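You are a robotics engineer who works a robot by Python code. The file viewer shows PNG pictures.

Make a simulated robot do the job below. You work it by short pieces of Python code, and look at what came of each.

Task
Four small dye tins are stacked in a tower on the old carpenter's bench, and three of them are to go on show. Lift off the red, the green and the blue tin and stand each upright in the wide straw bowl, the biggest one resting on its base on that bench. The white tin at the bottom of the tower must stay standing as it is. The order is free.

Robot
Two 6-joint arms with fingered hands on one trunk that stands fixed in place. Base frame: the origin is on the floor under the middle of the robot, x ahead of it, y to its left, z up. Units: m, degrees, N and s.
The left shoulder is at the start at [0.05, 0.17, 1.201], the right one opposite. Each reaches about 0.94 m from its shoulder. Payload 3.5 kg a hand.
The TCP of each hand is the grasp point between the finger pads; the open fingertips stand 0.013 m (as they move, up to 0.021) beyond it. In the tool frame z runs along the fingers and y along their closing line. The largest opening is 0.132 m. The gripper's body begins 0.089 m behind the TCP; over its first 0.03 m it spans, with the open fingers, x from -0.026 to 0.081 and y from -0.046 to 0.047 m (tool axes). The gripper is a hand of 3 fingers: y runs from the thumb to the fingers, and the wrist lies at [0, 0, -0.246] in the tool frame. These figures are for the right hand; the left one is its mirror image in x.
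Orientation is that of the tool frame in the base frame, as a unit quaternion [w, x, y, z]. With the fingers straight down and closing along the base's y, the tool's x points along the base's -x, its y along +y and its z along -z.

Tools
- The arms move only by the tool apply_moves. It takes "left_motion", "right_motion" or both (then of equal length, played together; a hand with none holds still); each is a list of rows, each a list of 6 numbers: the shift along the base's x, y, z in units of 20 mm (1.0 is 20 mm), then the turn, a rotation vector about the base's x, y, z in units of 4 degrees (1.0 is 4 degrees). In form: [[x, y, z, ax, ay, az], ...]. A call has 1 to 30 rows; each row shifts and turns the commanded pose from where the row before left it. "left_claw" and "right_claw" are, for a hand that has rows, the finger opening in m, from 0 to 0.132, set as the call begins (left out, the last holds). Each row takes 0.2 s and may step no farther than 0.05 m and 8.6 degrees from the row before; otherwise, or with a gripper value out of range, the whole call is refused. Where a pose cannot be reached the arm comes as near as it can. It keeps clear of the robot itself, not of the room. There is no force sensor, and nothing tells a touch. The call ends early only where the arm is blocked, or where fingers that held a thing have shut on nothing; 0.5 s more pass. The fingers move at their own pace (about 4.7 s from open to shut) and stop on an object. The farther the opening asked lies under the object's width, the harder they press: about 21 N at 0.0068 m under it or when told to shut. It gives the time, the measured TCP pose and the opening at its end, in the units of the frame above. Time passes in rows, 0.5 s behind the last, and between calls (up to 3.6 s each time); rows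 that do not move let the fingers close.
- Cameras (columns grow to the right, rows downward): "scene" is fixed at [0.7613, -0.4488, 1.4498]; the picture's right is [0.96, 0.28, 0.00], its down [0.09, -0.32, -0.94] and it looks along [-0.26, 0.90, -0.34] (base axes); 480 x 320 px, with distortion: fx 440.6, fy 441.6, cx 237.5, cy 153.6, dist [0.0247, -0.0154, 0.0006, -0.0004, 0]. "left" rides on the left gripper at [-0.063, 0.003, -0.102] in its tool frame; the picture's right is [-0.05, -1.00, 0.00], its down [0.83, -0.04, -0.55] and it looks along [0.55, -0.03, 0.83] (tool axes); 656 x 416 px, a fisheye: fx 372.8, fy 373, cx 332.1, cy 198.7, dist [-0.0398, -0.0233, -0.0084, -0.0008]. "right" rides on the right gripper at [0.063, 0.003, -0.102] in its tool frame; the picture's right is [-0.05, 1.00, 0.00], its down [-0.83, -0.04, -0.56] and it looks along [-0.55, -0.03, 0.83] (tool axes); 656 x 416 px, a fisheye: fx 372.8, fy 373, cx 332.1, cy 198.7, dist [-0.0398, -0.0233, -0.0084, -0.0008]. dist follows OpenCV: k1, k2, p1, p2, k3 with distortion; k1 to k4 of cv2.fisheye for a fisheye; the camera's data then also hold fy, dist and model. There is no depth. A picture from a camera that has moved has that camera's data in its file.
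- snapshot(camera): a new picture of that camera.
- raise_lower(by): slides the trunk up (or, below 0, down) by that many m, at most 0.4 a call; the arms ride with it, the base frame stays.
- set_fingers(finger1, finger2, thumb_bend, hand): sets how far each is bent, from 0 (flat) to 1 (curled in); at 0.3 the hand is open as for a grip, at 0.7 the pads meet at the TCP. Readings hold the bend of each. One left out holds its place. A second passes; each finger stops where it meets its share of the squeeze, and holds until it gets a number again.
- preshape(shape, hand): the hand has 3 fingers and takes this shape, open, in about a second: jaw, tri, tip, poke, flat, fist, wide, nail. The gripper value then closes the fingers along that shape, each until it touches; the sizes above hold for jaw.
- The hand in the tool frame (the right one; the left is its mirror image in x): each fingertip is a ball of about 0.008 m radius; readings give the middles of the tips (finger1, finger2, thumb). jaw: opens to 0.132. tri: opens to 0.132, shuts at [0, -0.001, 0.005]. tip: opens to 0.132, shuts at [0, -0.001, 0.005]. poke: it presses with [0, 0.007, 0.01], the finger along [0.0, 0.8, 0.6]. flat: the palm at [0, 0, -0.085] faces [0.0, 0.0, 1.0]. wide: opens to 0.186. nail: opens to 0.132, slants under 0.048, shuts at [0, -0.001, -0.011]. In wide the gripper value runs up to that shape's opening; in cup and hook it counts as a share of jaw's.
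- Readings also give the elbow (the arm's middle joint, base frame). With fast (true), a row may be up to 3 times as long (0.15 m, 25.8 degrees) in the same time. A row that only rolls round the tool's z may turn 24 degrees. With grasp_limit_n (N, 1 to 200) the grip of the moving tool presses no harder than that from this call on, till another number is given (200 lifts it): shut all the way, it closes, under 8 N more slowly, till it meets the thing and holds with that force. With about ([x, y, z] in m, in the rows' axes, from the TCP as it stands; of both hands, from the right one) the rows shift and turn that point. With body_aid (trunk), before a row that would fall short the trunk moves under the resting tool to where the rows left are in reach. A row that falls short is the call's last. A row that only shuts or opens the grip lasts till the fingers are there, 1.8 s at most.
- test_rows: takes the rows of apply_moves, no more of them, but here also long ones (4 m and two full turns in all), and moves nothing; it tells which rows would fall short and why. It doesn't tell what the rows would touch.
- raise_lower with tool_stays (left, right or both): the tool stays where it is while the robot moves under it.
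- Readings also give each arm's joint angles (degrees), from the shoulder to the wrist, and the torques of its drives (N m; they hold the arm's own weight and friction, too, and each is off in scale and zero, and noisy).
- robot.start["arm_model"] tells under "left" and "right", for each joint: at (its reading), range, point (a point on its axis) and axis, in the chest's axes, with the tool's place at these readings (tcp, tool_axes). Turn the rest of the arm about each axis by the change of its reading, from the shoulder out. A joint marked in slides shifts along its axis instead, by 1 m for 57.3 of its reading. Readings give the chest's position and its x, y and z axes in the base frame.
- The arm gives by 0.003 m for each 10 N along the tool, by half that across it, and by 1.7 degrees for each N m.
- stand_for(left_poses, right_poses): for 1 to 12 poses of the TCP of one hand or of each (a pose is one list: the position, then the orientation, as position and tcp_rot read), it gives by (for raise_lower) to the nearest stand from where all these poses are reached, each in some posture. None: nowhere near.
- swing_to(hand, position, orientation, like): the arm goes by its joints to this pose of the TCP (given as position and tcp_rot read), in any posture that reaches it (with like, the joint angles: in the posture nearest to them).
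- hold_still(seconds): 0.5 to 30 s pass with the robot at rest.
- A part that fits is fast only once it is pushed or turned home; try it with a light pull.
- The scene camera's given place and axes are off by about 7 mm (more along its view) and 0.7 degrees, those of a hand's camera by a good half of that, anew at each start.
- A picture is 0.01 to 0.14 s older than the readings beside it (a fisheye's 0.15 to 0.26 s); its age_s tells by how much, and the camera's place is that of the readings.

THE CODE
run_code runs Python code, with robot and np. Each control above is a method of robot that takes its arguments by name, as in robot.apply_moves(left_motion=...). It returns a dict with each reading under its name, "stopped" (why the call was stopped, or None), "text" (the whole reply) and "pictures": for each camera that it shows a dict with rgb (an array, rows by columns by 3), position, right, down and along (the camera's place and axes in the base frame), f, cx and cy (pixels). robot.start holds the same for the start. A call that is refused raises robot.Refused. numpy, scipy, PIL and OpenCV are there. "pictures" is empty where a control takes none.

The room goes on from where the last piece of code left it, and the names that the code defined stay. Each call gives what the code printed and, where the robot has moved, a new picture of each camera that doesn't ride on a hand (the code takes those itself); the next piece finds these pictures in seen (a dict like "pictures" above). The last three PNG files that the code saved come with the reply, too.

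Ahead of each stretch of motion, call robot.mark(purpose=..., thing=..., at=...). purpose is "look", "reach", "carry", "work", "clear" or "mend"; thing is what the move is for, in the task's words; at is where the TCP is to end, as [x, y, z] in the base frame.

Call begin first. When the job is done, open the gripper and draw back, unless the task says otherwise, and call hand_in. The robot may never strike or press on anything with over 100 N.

Request:
begin()

```text
The code runs in /workdir/runs/start0.
time: 0.0
left_position: [0.2202, 0.6828, 1.1169]
left_tcp_rot: [-0.001, 0.001, 1.0, 0.001]
left_grip_width: 0.1317
left_shape: jaw
left_bend: [0.3, 0.3, 0.3]
left_fingertips: [[-0.012, 0.0744, 0.0046], [0.0112, 0.0738, 0.0048], [-0.0005, -0.075, 0.004]]
left_joint angles: [71.6, 106.9, 0.0, 8.2, -0.1, -106.8, 18.4]
left_joint torques: [-0.35, 10.09, -0.66, 7.01, -0.05, 0.07, -0.23]
left_elbow: [0.1901, 0.5933, 1.3361]
right_position: [0.5827, 0.0789, 1.2343]
right_tcp_rot: [0.004, 0.0, 1.0, 0.003]
right_grip_width: 0.1319
right_shape: jaw
right_bend: [0.3, 0.3, 0.3]
right_fingertips: [[0.0114, 0.074, 0.0054], [-0.0129, 0.0741, 0.0053], [0.0002, -0.0751, 0.0043]]
right_joint angles: [-24.9, 115.7, 0.0, 13.1, 0.0, -115.2, -65.1]
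right_joint torques: [0.46, 13.79, -0.04, 10.21, 0.13, 0.03, 0.01]
right_elbow: [0.4953, 0.038, 1.4379]
trunk travel left (down, up): [-0.686, 0.024]
chest position: [0.0018, 0.0011, 1.1995]
chest axes: [[1.0, 0.0, -0.0006], [0.0, 1.0, -0.001], [0.0006, 0.001, 1.0]]
at 0 s; pictures: scene
```

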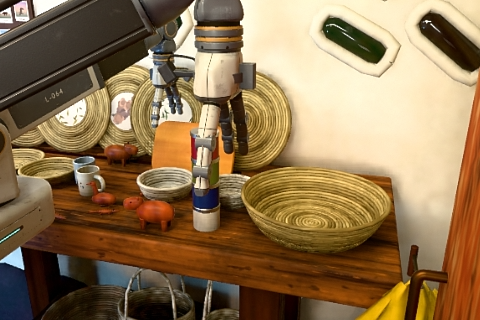

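```python
from PIL import Image
import cv2, json
print({k:v for k,v in robot.start.items() if k not in('pictures','text')})
P={}
for c in ['scene','left','right']:
    r=robot.snapshot(camera=c)
    p=r['pictures'][c];P[c]=p
    print(c,{k:v for k,v in p.items() if k!='rgb'})
    im=Image.fromarray(p['rgb']); im=im.resize((im.width*(3 if c=='scene' else 2),im.height*(3 if c=='scene' else 2)),Image.LANCZOS); im.save(c+'0.png')
```

```text
{'stopped': None, 'time': 0.0, 'left_position': [0.2202, 0.6828, 1.1169], 'left_tcp_rot': [-0.001, 0.001, 1.0, 0.001], 'left_grip_width': 0.1317, 'left_shape': 'jaw', 'left_bend': [0.3, 0.3, 0.3], 'left_fingertips': [[-0.012, 0.0744, 0.0046], [0.0112, 0.0738, 0.0048], [-0.0005, -0.075, 0.004]], 'left_joint angles': [71.6, 106.9, 0.0, 8.2, -0.1, -106.8, 18.4], 'left_joint torques': [-0.35, 10.09, -0.66, 7.01, -0.05, 0.07, -0.23], 'left_elbow': [0.1901, 0.5933, 1.3361], 'right_position': [0.5827, 0.0789, 1.2343], 'right_tcp_rot': [0.004, 0.0, 1.0, 0.003], 'right_grip_width': 0.1319, 'right_shape': 'jaw', 'right_bend': [0.3, 0.3, 0.3], 'right_fingertips': [[0.0114, 0.074, 0.0054], [-0.0129, 0.0741, 0.0053], [0.0002, -0.0751, 0.0043]], 'right_joint angles': [-24.9, 115.7, 0.0, 13.1, 0.0, -115.2, -65.1], 'right_joint torques': [0.46, 13.79, -0.04, 10.21, 0.13, 0.03, 0.01], 'right_elbow': [0.4953, 0.038, 1.4379], 'trunk travel left (down, up)': [-0.686, 0.024], 'chest position': [0.0018, 0.0011, 1.1995], 'chest axes': [[1.0, 0.0, -0.0006], [0.0, 1.0, -0.001], [0.0006, 0.001, 1.0]], 'arm_model': {'left': {'at': [71.58, 106.91, 0.0, 8.2, -0.09, -106.76, 18.41], 'range': [[-107.0, 107.0], [38.0, 138.0], [0.0, 0.0], [0.0, 16.0], [-164.0, 164.0], [-115.0, 115.0], [-172.0, 172.0]], 'point': [[0.0494, 0.169, -0.1291], [0.0493, 0.1688, 0.0009], [0.1399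, 0.4411, 0.0885], [0.1892, 0.5891, 0.1361], [0.1892, 0.5891, 0.1361], [0.2195, 0.6799, 0.1653], [0.2195, 0.6801, 0.1003]], 'axis': [[-0.0006, -0.001, 1.0], [0.9488, -0.316, 0.0003], [0.0, 0.0, 0.0], [0.3022, 0.9075, 0.2919], [-0.3022, -0.9075, -0.2919], [0.9489, -0.3156, -0.0012], [0.0, -0.004, 1.0]], 'slides': [False, False, False, True, False, False, False], 'tcp': [0.2195, 0.6809, -0.081], 'tool_axes': [[-1.0, -0.0002, 0.0], [-0.0002, 1.0, 0.004], [0.0, 0.004, -1.0]]}, 'right': {'at': [-24.91, 115.67, 0.0, 13.08, 0.0, -115.17, -65.08], 'range': [[-107.0, 107.0], [38.0, 138.0], [0.0, 0.0], [0.0, 16.0], [-164.0, 164.0], [-115.0, 115.0], [-172.0, 172.0]], 'point': [[0.0494, -0.171, -0.1294], [0.0493, -0.1712, 0.0006], [0.2945, -0.0574, 0.1308], [0.4973, 0.0368, 0.2386], [0.4973, 0.0368, 0.2386], [0.579, 0.0747, 0.282], [0.5796, 0.075, 0.217]], 'axis': [[0.0006, 0.001, -1.0], [0.4212, -0.907, -0.0006], [0.0, 0.0, 0.0], [0.8172, 0.3792, 0.434], [0.8172, 0.3792, 0.434], [0.4212, -0.907, -0.0007], [0.0085, 0.0047, -1.0]], 'slides': [False, False, False, True, False, False, False], 'tcp': [0.5811, 0.0758, 0.0356], 'tool_axes': [[-1.0, 0.0002, -0.0085], [0.0001, 1.0, 0.0047], [0.0085, 0.0047, -1.0]]}}}
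scene {'position': array([ 0.7613, -0.4488,  1.4498]), 'right': array([0.9597, 0.281 , 0.    ]), 'down': array([ 0.0944, -0.3225, -0.9418]), 'along': array([-0.2647,  0.9039, -0.3361]), 'f': 440.6, 'cx': 237.5, 'cy': 153.6, 'fy': 441.6, 'dist': array([ 0.0247, -0.0154,  0.0006, -0.0004,  0.    ]), 'model': 'radial', 'age_s': 0.116}
left {'position': array([0.2839, 0.6865, 1.2166]), 'right': array([ 0.0511, -0.9987, -0.0016]), 'down': array([-0.8298, -0.0433,  0.5564]), 'along': array([-0.5558, -0.027 , -0.831 ]), 'f': 372.8, 'cx': 332.1, 'cy': 198.7, 'fy': 373.0, 'dist': array([-0.0398, -0.0233, -0.0084, -0.0008]), 'model': 'fisheye', 'age_s': 0.191}
right {'position': array([0.52  , 0.0821, 1.3352]), 'right': array([0.0519, 0.9986, 0.0038]), 'down': array([ 0.8267, -0.0451,  0.5608]), 'along': array([ 0.5602, -0.026 , -0.8279]), 'f': 372.8, 'cx': 332.1, 'cy': 198.7, 'fy': 373.0, 'dist': array([-0.0398, -0.0233, -0.0084, -0.0008]), 'model': 'fisheye', 'age_s': 0.225}
at 0 s; pictures: scene0.png, left0.png, right0.png
```

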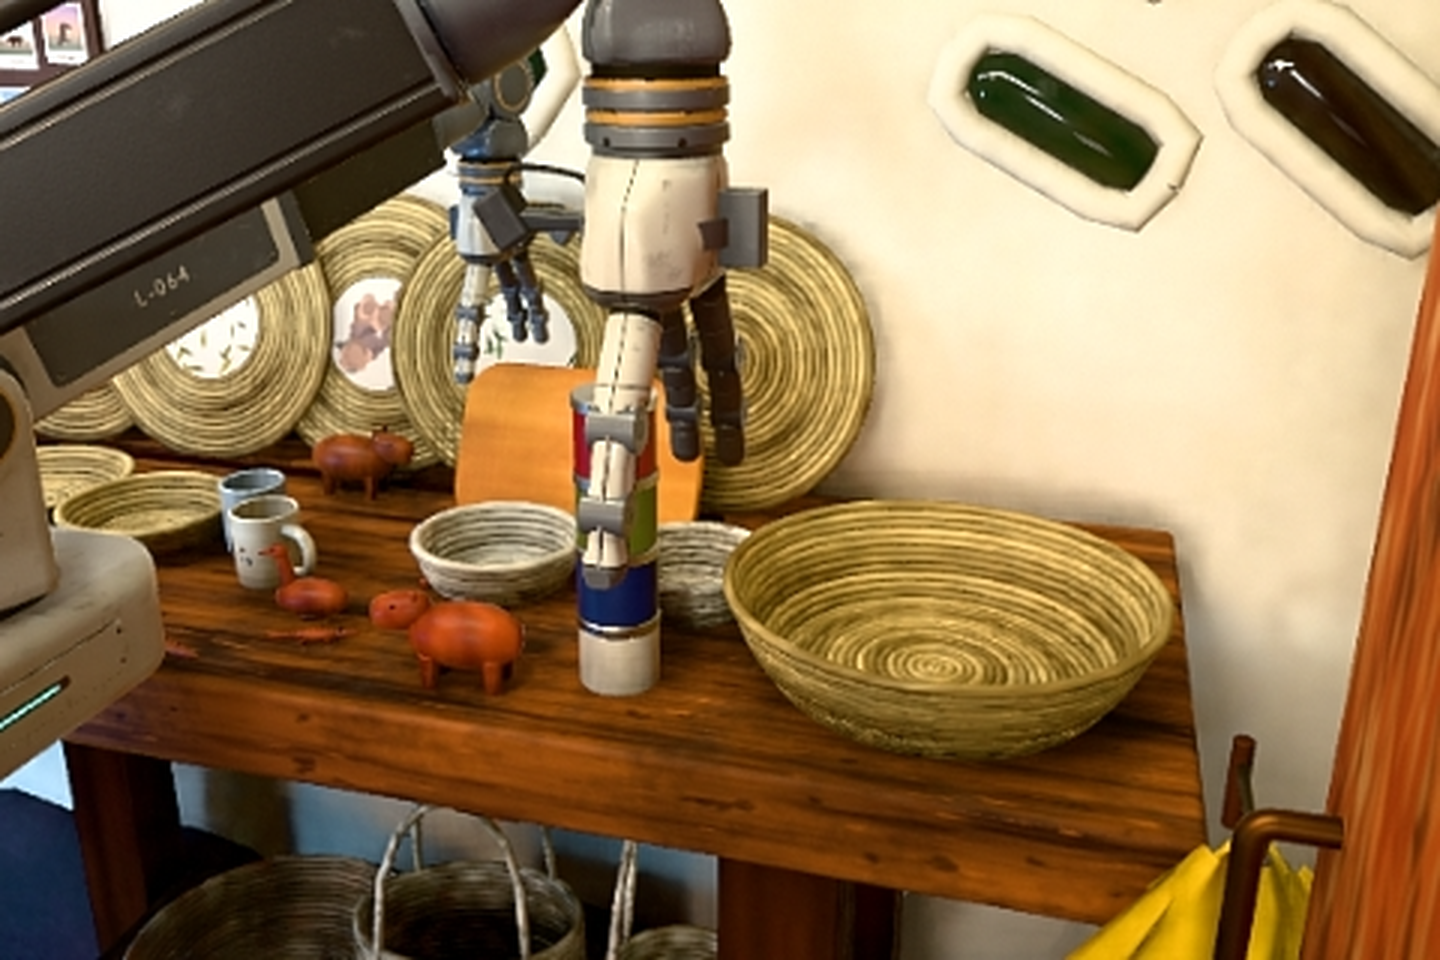

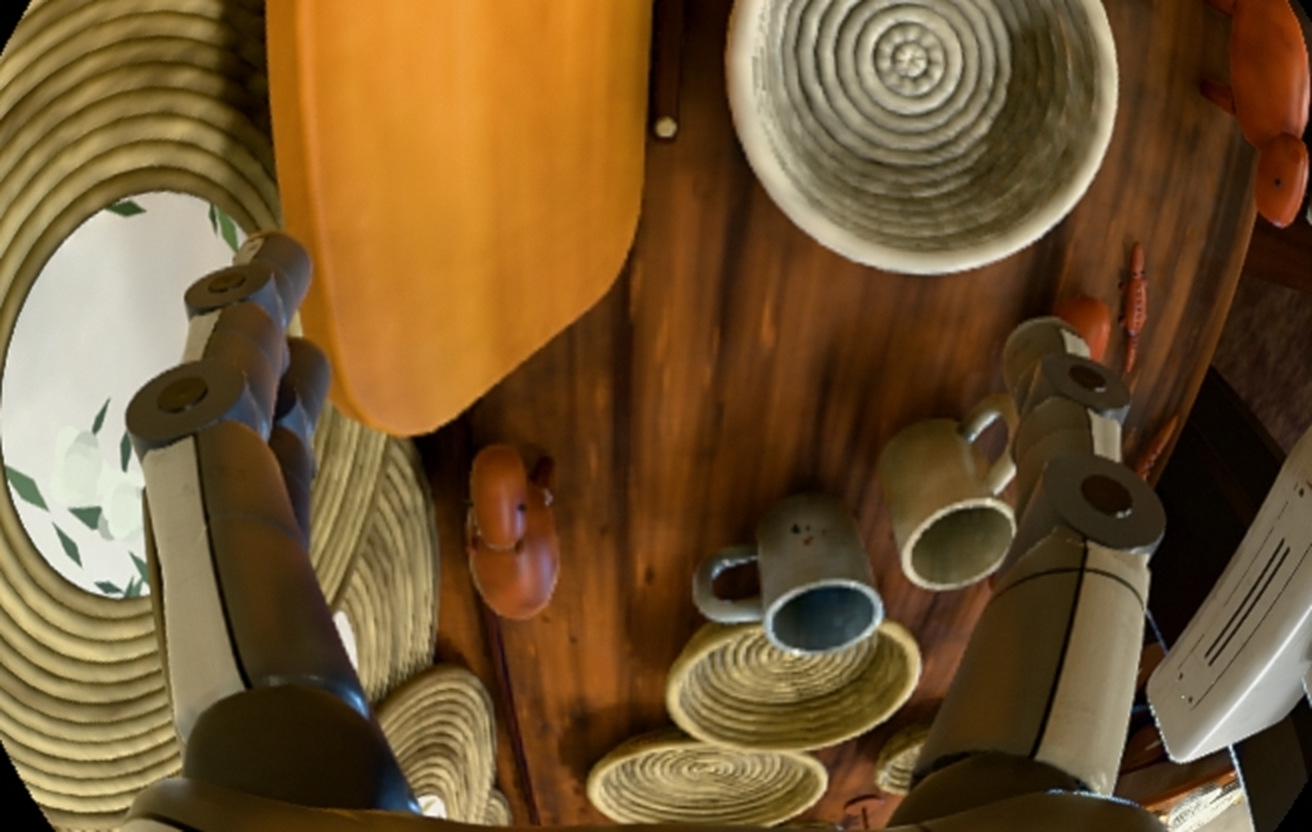

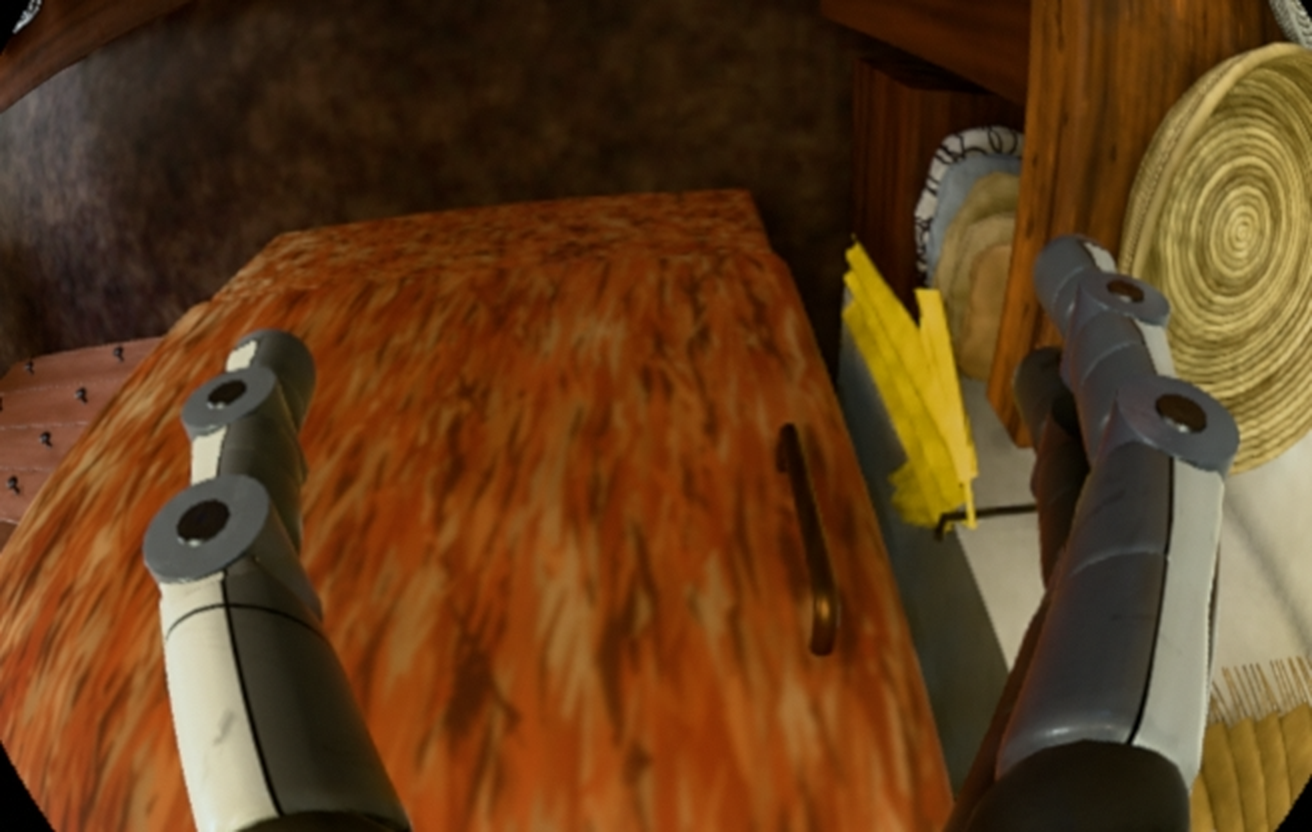

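```python
from scipy.spatial.transform import Rotation as R
def Kof(p): return np.array([[p['f'],0,p['cx']],[0,p.get('fy',p['f']),p['cy']],[0,0,1.]])
def Rof(p): return np.array([p['right'],p['down'],p['along']],float)
def ray(p,uv):
    pts=np.array(uv,float).reshape(-1,1,2)
    if p['model']=='fisheye': n=cv2.fisheye.undistortPoints(pts,Kof(p),np.array(p['dist'],float))
    else: n=cv2.undistortPoints(pts,Kof(p),np.array(p['dist'],float))
    n=np.c_[n.reshape(-1,2),np.ones(len(pts))]@Rof(p)
    n/=np.linalg.norm(n,axis=1)[:,None]
    return n if len(n)>1 else n[0]
def proj(p,X):
    X=np.array(X,float).reshape(-1,3); c=(X-p['position'])@Rof(p).T
    if p['model']=='fisheye': uv,_=cv2.fisheye.projectPoints(c.reshape(-1,1,3),np.zeros(3),np.zeros(3),Kof(p),np.array(p['dist'],float))
    else: uv,_=cv2.projectPoints(c.reshape(-1,1,3),np.zeros(3),np.zeros(3),Kof(p),np.array(p['dist'],float))
    uv=uv.reshape(-1,2); return uv if len(uv)>1 else uv[0]
def tri(*obs):
    A=np.zeros((3,3));b=np.zeros(3);L=[]
    for p,uv in obs:
        d=ray(p,uv);M=np.eye(3)-np.outer(d,d);A+=M;b+=M@p['position'];L.append((M,p['position']))
    X=np.linalg.solve(A,b);return X,[float(np.linalg.norm(M@(X-o))) for M,o in L]
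def onz(p,uv,z):
    d=ray(p,uv);o=np.array(p['position']);
    if d.ndim==1: return o+d*(z-o[2])/d[2]
    return o+d*((z-o[2])/d[:,2])[:,None]
np.set_printoptions(precision=4,suppress=True)
S,Lc,Rc=P['scene'],P['left'],P['right']
print('bowl centre',tri((S,(935/3,668/3)),(Rc,(1240/2,233/2))))
print('mug white top',tri((S,(264/3,508/3)),(Lc,(959/2,543/2))))
print('mug blue top',tri((S,(252/3,479/3)),(Lc,(823/2,616/2))))
print('hippo eye',tri((S,(391/3,609/3)),(Lc,(1277/2,182/2))))
Image.fromarray(S['rgb'][110:260,160:410]).resize((1500,900),Image.BICUBIC).save('a.png')
print(proj(S,[[0.5827,0.0789-.075,1.23],[0.2202,0.6828-.075,1.113]])*3)
```

```text
bowl centre (array([0.6666, 0.5071, 0.9361]), [0.0010660271689189472, 0.001066027168919148])
mug white top (array([0.0459, 0.5335, 0.9888]), [0.008541920904431852, 0.008541920904431583])
mug blue top (array([-0.0061,  0.5916,  0.99  ]), [0.00967964537888855, 0.00967964537888845])
hippo eye (array([0.2493, 0.4032, 0.9779]), [0.00676071606524292, 0.006760716065243002])
[[602.2913 571.1584]
 [469.6044 379.1342]]
at 0 s; pictures: a.png
```

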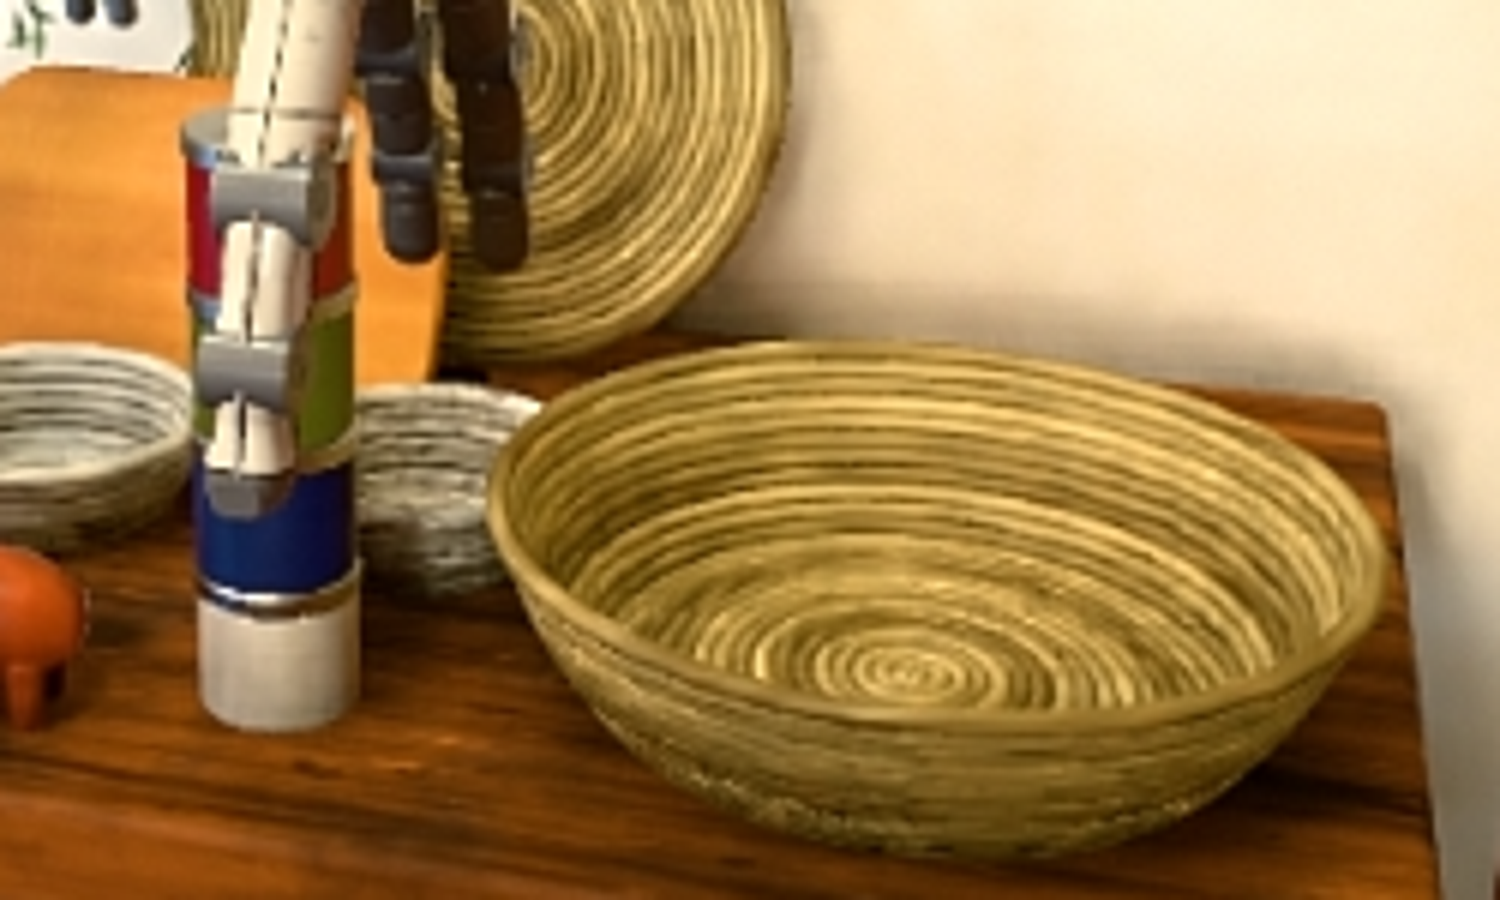

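```python
def a2s(x,y): return ((x+.5)/6-.5+160,(y+.5)/6-.5+110)
for zb in (0.90,0.91,0.92,0.93):
    f=onz(S,a2s(280,731),zb)
    d=ray(S,a2s(280,731)); h=d[:2]/np.linalg.norm(d[:2])
    depth=(f-S['position'])@S['along']+0.03
    r=(360-198)/6/2/440.6*depth
    c=f[:2]+h*r
    def zat(x,y,c):
        d=ray(S,a2s(x,y)); t=(c-S['position'][:2])@d[:2]/(d[:2]@d[:2]); return (S['position']+t*d)
    print(zb,f,r,c,[zat(x,y,f[:2])[2].round(4) for x,y in((278,597),(276,468),(274,320),(268,160))],zat(268,132,c))
from scipy.optimize import least_squares
rimS=[a2s(*q) for q in [(497,500),(520,440),(600,385),(700,358),(830,345),(1000,360),(1150,392),(1300,463),(1375,550),(1350,630),(1250,695),(1100,718),(900,711),(700,668),(560,590)]]
rimR=[(x/2,y/2) for x,y in [(1290,50),(1240,67),(1195,115),(1160,180),(1140,250),(1235,468),(1300,430)]]
def res(v):
    t=np.linspace(0,2*np.pi,1440);X=np.c_[v[0]+v[3]*np.cos(t),v[1]+v[3]*np.sin(t),0*t+v[2]]
    out=[]
    for p,L in((S,rimS),(Rc,rimR)):
        for q in L:
            Y=onz(p,q,v[2]); out.append(np.linalg.norm(Y[:2]-v[:2])-v[3])
    return out
s=least_squares(res,[.667,.507,1.02,.17]);print(s.x,s.fun)
print(tri((S,(1172/3,533/3)),(Rc,(1020/2,447/2))), tri((S,(1205/3,842/3)),(Rc,(1020/2,447/2))))
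Image.fromarray(Rc['rgb'][0:260,456:656]).resize((800,1040),Image.BICUBIC).save('a.png')
```

```text
0.9 [0.415  0.4575 0.9   ] 0.03448924328203448 [0.4027 0.4897] [np.float64(0.9614), np.float64(1.0185), np.float64(1.0815), np.float64(1.1469)] [0.4042 0.4902 1.1477]
0.91 [0.4213 0.441  0.91  ] 0.033878656847101576 [0.4092 0.4726] [np.float64(0.9703), np.float64(1.0263), np.float64(1.0882), np.float64(1.1524)] [0.4107 0.4732 1.1532]
0.92 [0.4276 0.4245 0.92  ] 0.03326807041216867 [0.4158 0.4556] [np.float64(0.9792), np.float64(1.0341), np.float64(1.0949), np.float64(1.1579)] [0.4172 0.4561 1.1587]
0.93 [0.4339 0.408  0.93  ] 0.032657483977235766 [0.4223 0.4385] [np.float64(0.9881), np.float64(1.042), np.float64(1.1016), np.float64(1.1634)] [0.4236 0.4391 1.1642]
[0.6648 0.5076 1.0123 0.1674] [-0.0028 -0.0002  0.0042  0.0046  0.0051 -0.0016 -0.0005 -0.0003  0.0034
  0.004   0.0072  0.0026 -0.0022 -0.0039 -0.0074 -0.0023 -0.0006  0.0019
  0.0035  0.0015 -0.0043 -0.0117]
(array([0.7729, 0.2571, 1.123 ]), [0.06198266634410208, 0.061982666344102016]) (array([0.8625, 0.3435, 0.9235]), [0.002310967618544345, 0.002310967618544319])
at 0 s; pictures: a.png
```

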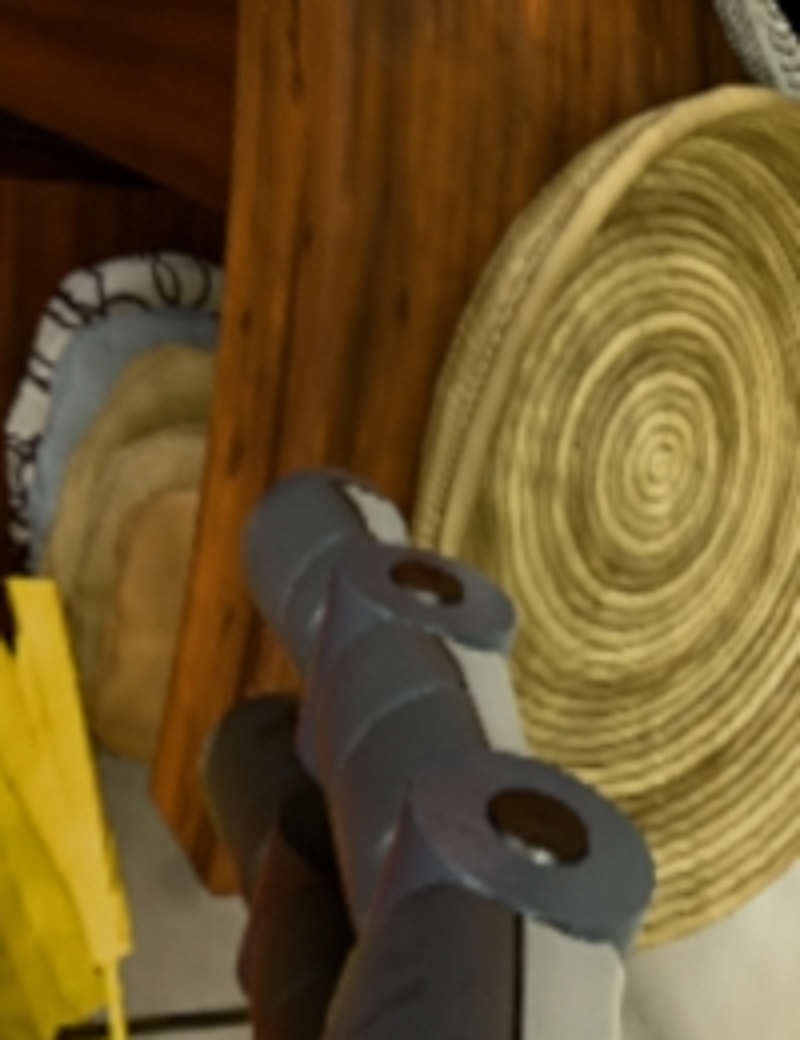

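```python
from scipy.spatial.transform import Slerp
from scipy.interpolate import BSpline
def ori(psi,tau):
    # psi: heading of tool x; tau: lean of the fingers towards -x tool
    x=np.array([np.cos(np.radians(psi)),np.sin(np.radians(psi)),0]);z=np.array([0,0,-1.]);y=np.cross(z,x)
    return R.from_matrix(np.c_[x,y,z])*R.from_euler('y',-tau,degrees=True)
def q2R(q): return R.from_quat([q[1],q[2],q[3],q[0]])
def R2q(r): q=r.as_quat();return [q[3],q[0],q[1],q[2]]
last=robot.start
def cur(): return np.array(last['left_position']),q2R(last['left_tcp_rot'])
def plan(pts,Rend=None,step=0.03,dstep=6,rspan=(0,1),start=None):
    p0,R0=start or cur(); Rend=R0 if Rend is None else Rend
    C=np.array([p0]+[np.array(p,float) for p in pts]);k=min(2,len(C)-1)
    kn=np.r_[[0]*k,np.linspace(0,1,len(C)-k+1),[1]*k];X=BSpline(kn,C,k)(np.linspace(0,1,500))
    s=np.r_[0,np.cumsum(np.linalg.norm(np.diff(X,axis=0),axis=1))];Ltot=max(s[-1],1e-9)
    sl=Slerp([0,1],R.concatenate([R0,Rend]))
    for n in range(2,31):
        w=np.minimum(1,np.minimum(np.arange(1,n+1)/2.5,np.arange(n,0,-1)/3.5));u=np.r_[0,np.cumsum(w)]/w.sum()
        Pp=np.c_[[np.interp(u*Ltot,s,X[:,i]) for i in range(3)]].T
        Rs=sl(np.clip((u-rspan[0])/(rspan[1]-rspan[0]),0,1))
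        dp=np.diff(Pp,axis=0);dr=np.degrees((Rs[1:]*Rs[:-1].inv()).as_rotvec())
        if np.linalg.norm(dp,axis=1).max()<=step and np.linalg.norm(dr,axis=1).max()<=dstep:break
    return np.c_[dp/0.02,dr/4].tolist(),Pp
def show(r):
    print({k:r[k] for k in r if k.startswith('left_') or k in('stopped','time','chest position')})
def go(rows,**kw):
    global last
    last=robot.apply_moves(left_motion=rows,**kw);show(last);return last
def snap(c,name=None,k=2):
    p=robot.snapshot(camera=c)['pictures'][c]
    if name: im=Image.fromarray(p['rgb']);im.resize((im.width*k,im.height*k),Image.LANCZOS).save(name)
    return p
R1=ori(218,15);print(R1.as_matrix())
pre=np.array([0.416,0.456,1.14])-R1.apply([0,0,0.095]);print(pre)
rows,Pp=plan([[0.25,0.63,1.235],pre],R1,step=0.035);print(Pp)
print(robot.test_rows(left_motion=rows)['text'])
B=np.array([0.666,0.507]);u=np.array([np.cos(np.radians(29)),np.sin(np.radians(29))])
print(robot.stand_for(left_poses=[[*(B+0.05*u),0.975,*R2q(ori(209,15))],[0.416,0.456,1.14,*R2q(R1)],[0.416,0.456,1.02,*R2q(ori(218,0))]])['text'])
```

```text
[[-0.7612 -0.6157  0.204 ]
 [-0.5947  0.788   0.1593]
 [-0.2588  0.     -0.9659]]
[0.3966 0.4409 1.2318]
[[0.2202 0.6828 1.1169]
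 [0.2236 0.677  1.1287]
 [0.2322 0.6632 1.1505]
 [0.2461 0.6424 1.1736]
 [0.2626 0.6189 1.1919]
 [0.2808 0.5937 1.2057]
 [0.3001 0.5676 1.2159]
 [0.32   0.5409 1.223 ]
 [0.3404 0.514  1.2278]
 [0.361  0.4871 1.2306]
 [0.3788 0.464  1.2317]
 [0.3907 0.4486 1.2318]
 [0.3966 0.4409 1.2318]]
every row is in reach
left fingertips at the last pose, as now bent (base frame): [[0.361, 0.506, 1.231], [0.343, 0.492, 1.225], [0.444, 0.382, 1.229]]
by: None
at 0 s; pictures: scene
```

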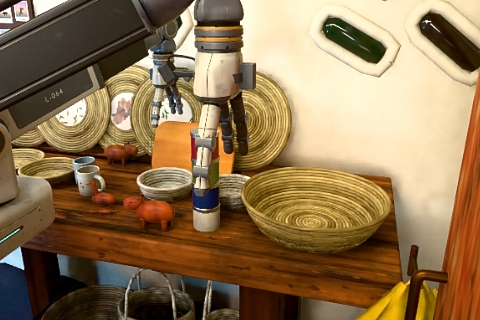

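```python
def testposes(poses):
    p,Rr=cur();rows=[]
    for q,Rq in poses:
        q=np.array(q,float);rows.append([*((q-p)/.02),*(np.degrees((Rq*Rr.inv()).as_rotvec())/4)]);p,Rr=q,Rq
    return robot.test_rows(left_motion=rows)['text']
for name,q,Rq in [('far15',[*(B+0.05*u),0.975],ori(209,15)),('far20',[*(B+0.05*u),0.975],ori(209,20)),('far25',[*(B+0.05*u),0.975],ori(209,25)),('near0',[*(B-0.025*u),0.975],ori(209,0)),('near8',[*(B-0.025*u),0.975],ori(209,8)),('red15',[0.416,0.456,1.14],R1),('red20',[0.416,0.456,1.14],ori(218,20)),('green0',[0.416,0.456,1.08],ori(218,0)),('blue0',[0.416,0.456,1.02],ori(218,0)),('blue8',[0.416,0.456,1.02],ori(218,8))]:
    print(name,robot.stand_for(left_poses=[[*q,*R2q(Rq)]])['text'],'|',testposes([(pre,R1),(q,Rq)]).split('left fingertips')[0])
```

```text
far15 by: None | every row is in reach

far20 by: None | every row is in reach

far25 by: 0.0 | every row is in reach

near0 by: None | every row is in reach

near8 by: 0.0 | every row is in reach

red15 by: 0.0 | every row is in reach

red20 by: -0.1 | left hand would fall short: row 2 (row 2: joint 3 at its end (1 is at the shoulder); short by 0.012 m and 1.0 degrees; the last pose is in reach with the trunk moved by -0.05 m; with body_aid the robot looks for a place from which the rows are in reach)

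green0 by: 0.0 | every row is in reach

blue0 by: 0.0 | every row is in reach

blue8 by: 0.0 | every row is in reach
at 0 s; pictures: scene
```

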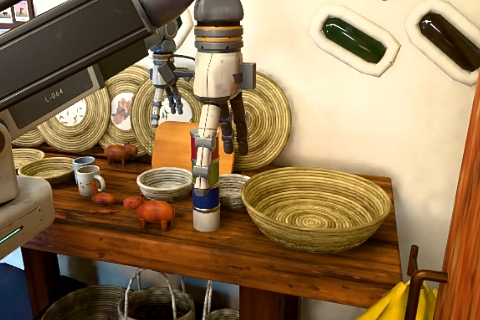

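```python
robot.mark(purpose='reach',thing='red tin',at=[0.416,0.456,1.14])
go(rows,left_claw=0.11)
L1=snap('left','l1.png');S1=snap('scene','s1.png',3)
print({k:v for k,v in L1.items() if k!='rgb'});rd1=last
print(proj(L1,[[0.416,0.456,1.158],[0.416,0.456,0.92]])*2)
```

```text
{'stopped': None, 'time': 3.4, 'left_position': [0.3957, 0.4383, 1.2321], 'left_tcp_rot': [0.124, -0.323, 0.937, 0.044], 'left_grip_width': 0.1074, 'left_shape': 'jaw', 'left_bend': [0.37, 0.37, 0.37], 'left_fingertips': [[-0.0124, 0.0617, 0.0055], [0.0115, 0.0626, 0.0051], [0.0, -0.0638, 0.004]], 'left_joint angles': [37.8, 126.0, 0.0, 2.4, -0.1, -110.8, 90.1], 'left_joint torques': [-0.44, 7.74, -0.75, 12.67, -0.05, 0.24, -0.2], 'left_elbow': [0.2812, 0.3508, 1.4114], 'chest position': [0.002, 0.0006, 1.1995]}
{'position': array([0.4214, 0.4628, 1.3465]), 'right': array([ 0.6536, -0.7567,  0.0108]), 'down': array([-0.7196, -0.617 ,  0.3185]), 'along': array([-0.2343, -0.216 , -0.9479]), 'f': 372.8, 'cx': 332.1, 'cy': 198.7, 'fy': 373.0, 'dist': array([-0.0398, -0.0233, -0.0084, -0.0008]), 'model': 'fisheye', 'age_s': 0.204}
[[662.5255 189.994 ]
 [658.9132 171.3877]]
at 3 s; pictures: scene, l1.png, s1.png
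```

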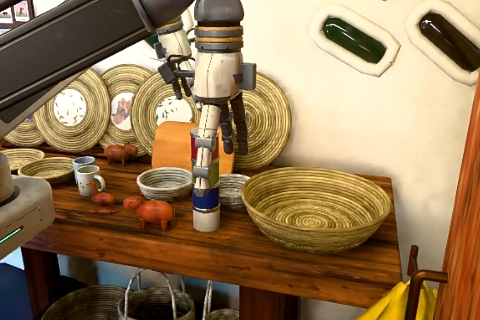

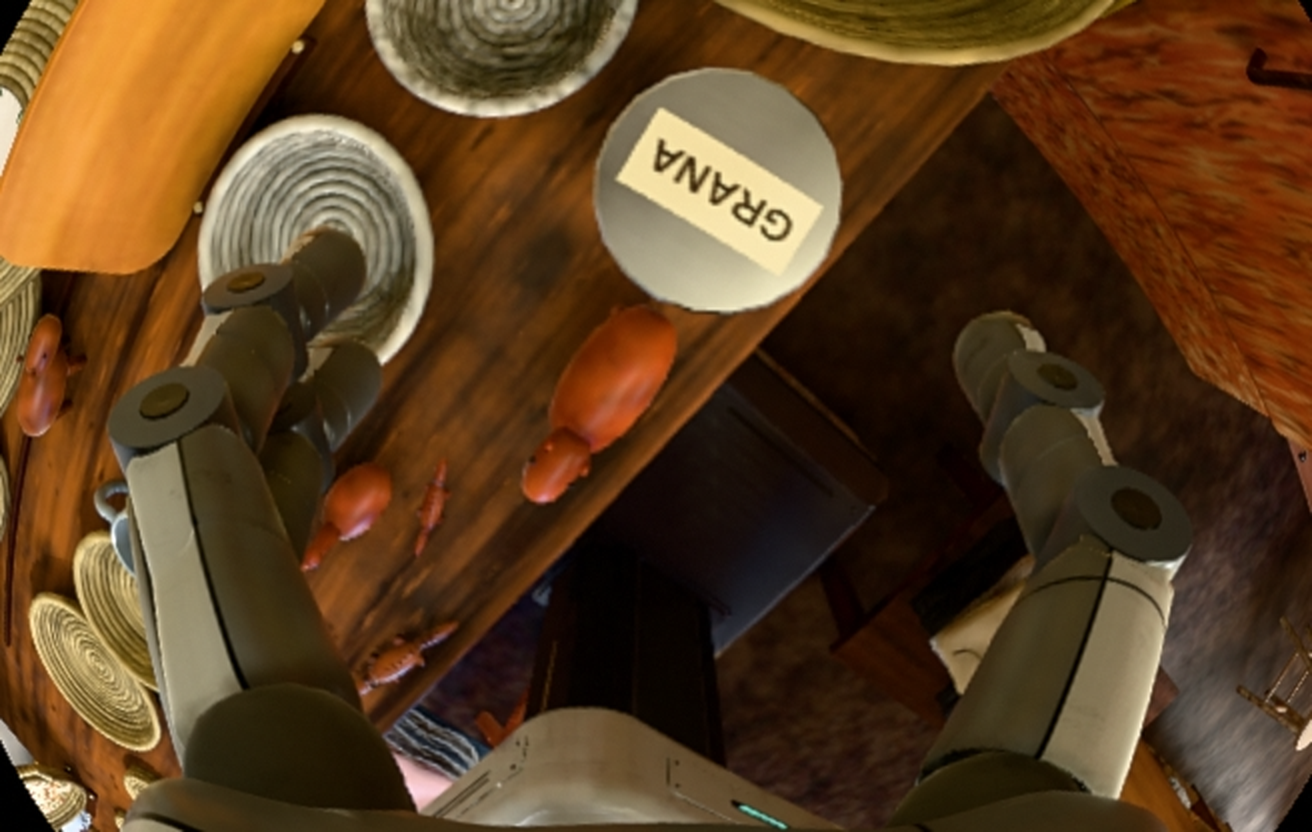

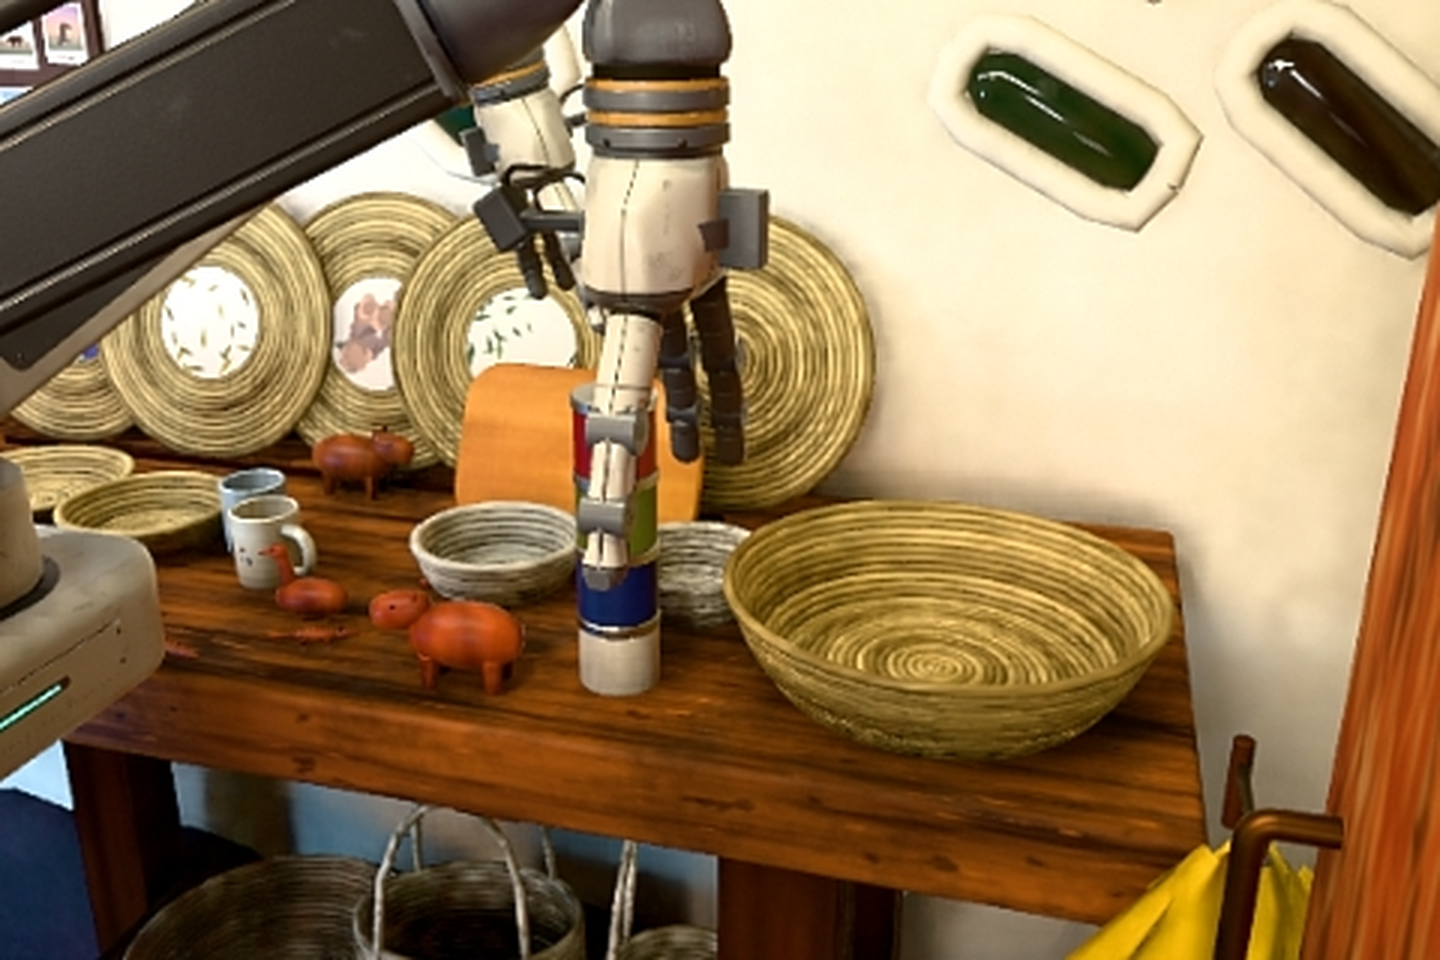

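```python
from PIL import ImageDraw
def d2(x,y,k=2): return ((x+.5)/k-.5,(y+.5)/k-.5)
def circ(p,uvs,z):
    X=onz(p,uvs,z)[:,:2];A=np.c_[2*X,np.ones(len(X))];s=np.linalg.lstsq(A,(X**2).sum(1),rcond=None)[0]
    r=np.sqrt(s[2]+s[:2]@s[:2]);return s[:2],round(r,4),np.abs(np.linalg.norm(X-s[:2],axis=1)-r).max().round(4)
lid=[d2(*q) for q in[(594,190),(718,68),(843,190),(720,313),(630,104),(806,103),(633,277),(808,278)]]
for z in(1.15,1.16,1.17):print(z,circ(L1,lid,z))
print(tri((L1,d2(718.5,190.5)),(S,a2s(268,132))))
print('peg',tri((L1,d2(198,208)),(Lc,d2(666,127))))
print('hippo eye',tri((L1,d2(548,455)),(Lc,d2(1277,182))))
print('lizard nose',tri((L1,d2(443,461)),(Lc,d2(1137,243))))
def tips(r,h): return np.array(r[h+'_position'])+q2R(r[h+'_tcp_rot']).apply(r[h+'_fingertips'])
def crop(p,box,k,pts=None,name='a.png',rad=None,lines=()):
    x0,y0,x1,y1=box;im=Image.fromarray(p['rgb'][y0:y1,x0:x1]).resize(((x1-x0)*k,(y1-y0)*k),Image.BICUBIC);d=ImageDraw.Draw(im)
    if pts is not None:
        for X in pts:
            u=(proj(p,X)-[x0,y0]+.5)*k-.5;rr=3 if rad is None else rad/np.linalg.norm(X-p['position'])*p['f']*k
            d.ellipse([u[0]-rr,u[1]-rr,u[0]+rr,u[1]+rr],outline=(0,255,255))
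    for Ln in lines:
        u=(proj(p,Ln)-[x0,y0]+.5)*k-.5;d.line([tuple(a) for a in u],fill=(255,0,255))
    im.save(name)
crop(S1,(160,70,260,240),7,list(tips(rd1,'left'))+list(tips(rd1,'right')),'a.png',0.008)
crop(L1,(100,20,560,260),3,list(tips(rd1,'left')),'b.png',0.008)
```

```text
1.15 (array([0.4258, 0.4443]), np.float64(0.0331), np.float64(0.0003))
1.16 (array([0.4256, 0.4452]), np.float64(0.0314), np.float64(0.0002))
1.17 (array([0.4254, 0.4461]), np.float64(0.0298), np.float64(0.0002))
(array([0.4233, 0.4452, 1.1624]), [0.001900697672082943, 0.0019006976720829102])
peg (array([0.2189, 0.6833, 0.9301]), [0.0005072328060320918, 0.0005072328060321557])
hippo eye (array([0.2579, 0.4032, 0.9706]), [0.0034485398139399753, 0.0034485398139400708])
lizard nose (array([0.1906, 0.4458, 0.9196]), [1.4309230334860144e-05, 1.4309230334811294e-05])
at 3 s; pictures: a.png, b.png
```

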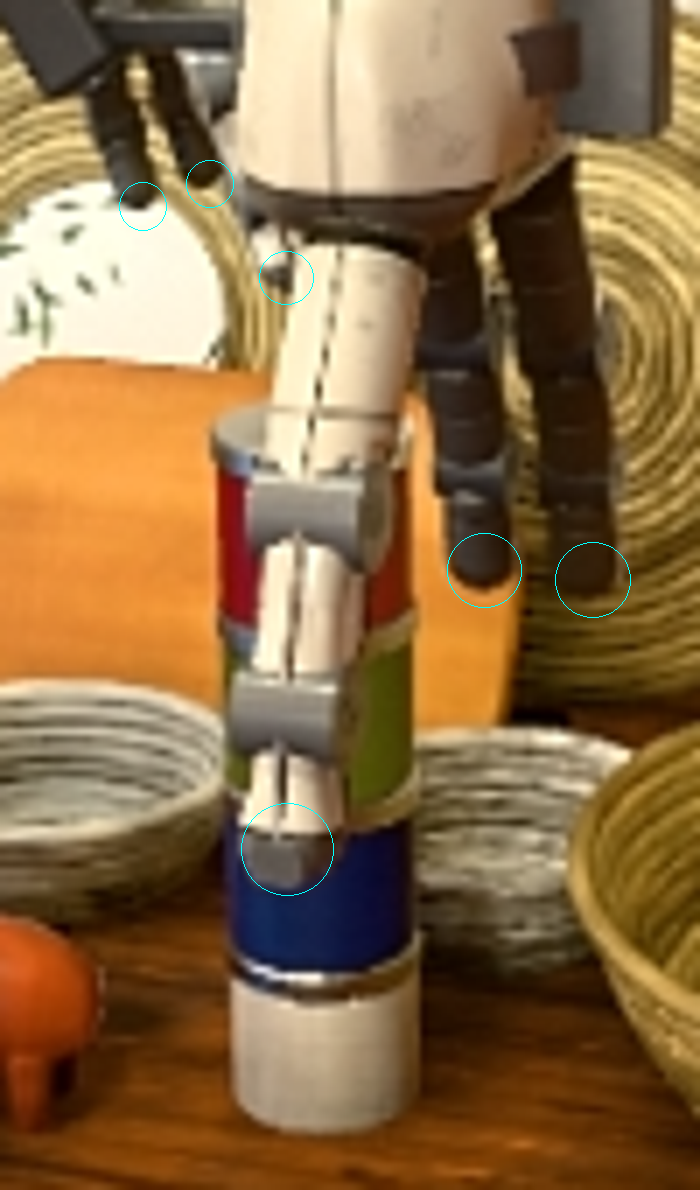

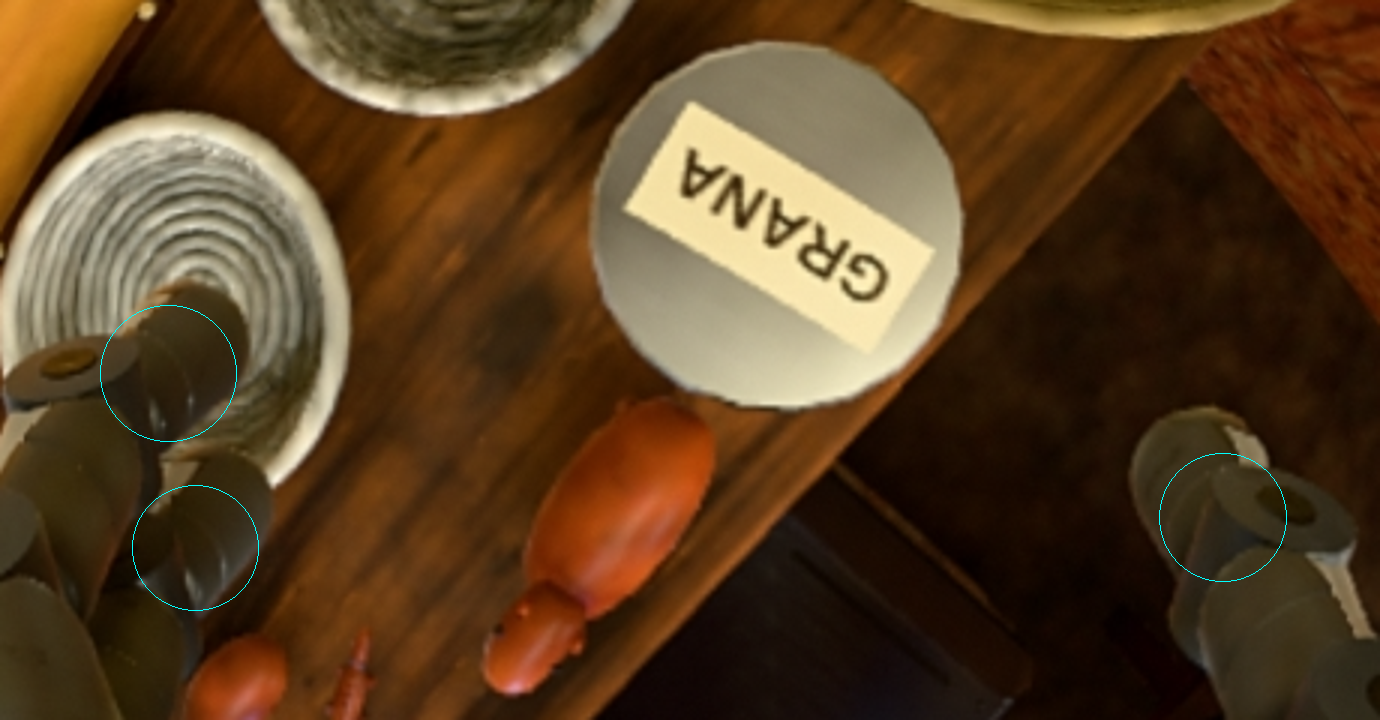

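```python
T=np.array([0.4243,0.444]);ztop=1.159
g1=np.r_[T,ztop-0.016]+R1.apply([0,0,0.010]);print(g1)
rows,Pp=plan([g1-R1.apply([0,0,0.06]),g1],R1,step=0.02)
t=robot.test_rows(left_motion=rows)['text'];print(t)
if 'every row' in t:
    robot.mark(purpose='reach',thing='red tin',at=g1.tolist())
    go(rows,left_claw=0.10)
    L2=snap('left','l1.png');S2=snap('scene');rd2=last
    crop(S2,(160,70,260,240),6,list(tips(last,'left')),'a.png',0.008)
```

```text
[0.4263 0.4456 1.1333]
every row is in reach
left fingertips at the last pose, as now bent (base frame): [[0.399, 0.504, 1.132], [0.381, 0.49, 1.126], [0.467, 0.398, 1.13]]
{'stopped': None, 'time': 5.4, 'left_position': [0.4274, 0.4481, 1.1328], 'left_tcp_rot': [0.124, -0.323, 0.937, 0.044], 'left_grip_width': 0.0989, 'left_shape': 'jaw', 'left_bend': [0.4, 0.4, 0.4], 'left_fingertips': [[-0.0119, 0.0583, 0.0053], [0.0126, 0.0583, 0.0053], [-0.0005, -0.0597, 0.0042]], 'left_joint angles': [36.1, 113.1, 0.0, 1.0, -0.6, -97.9, 91.8], 'left_joint torques': [-0.1, 8.01, -0.8, 8.91, -0.07, 0.44, -0.23], 'left_elbow': [0.2989, 0.3521, 1.3341], 'chest position': [0.0021, 0.0007, 1.1995]}
at 5 s; pictures: scene, l1.png, a.png
```

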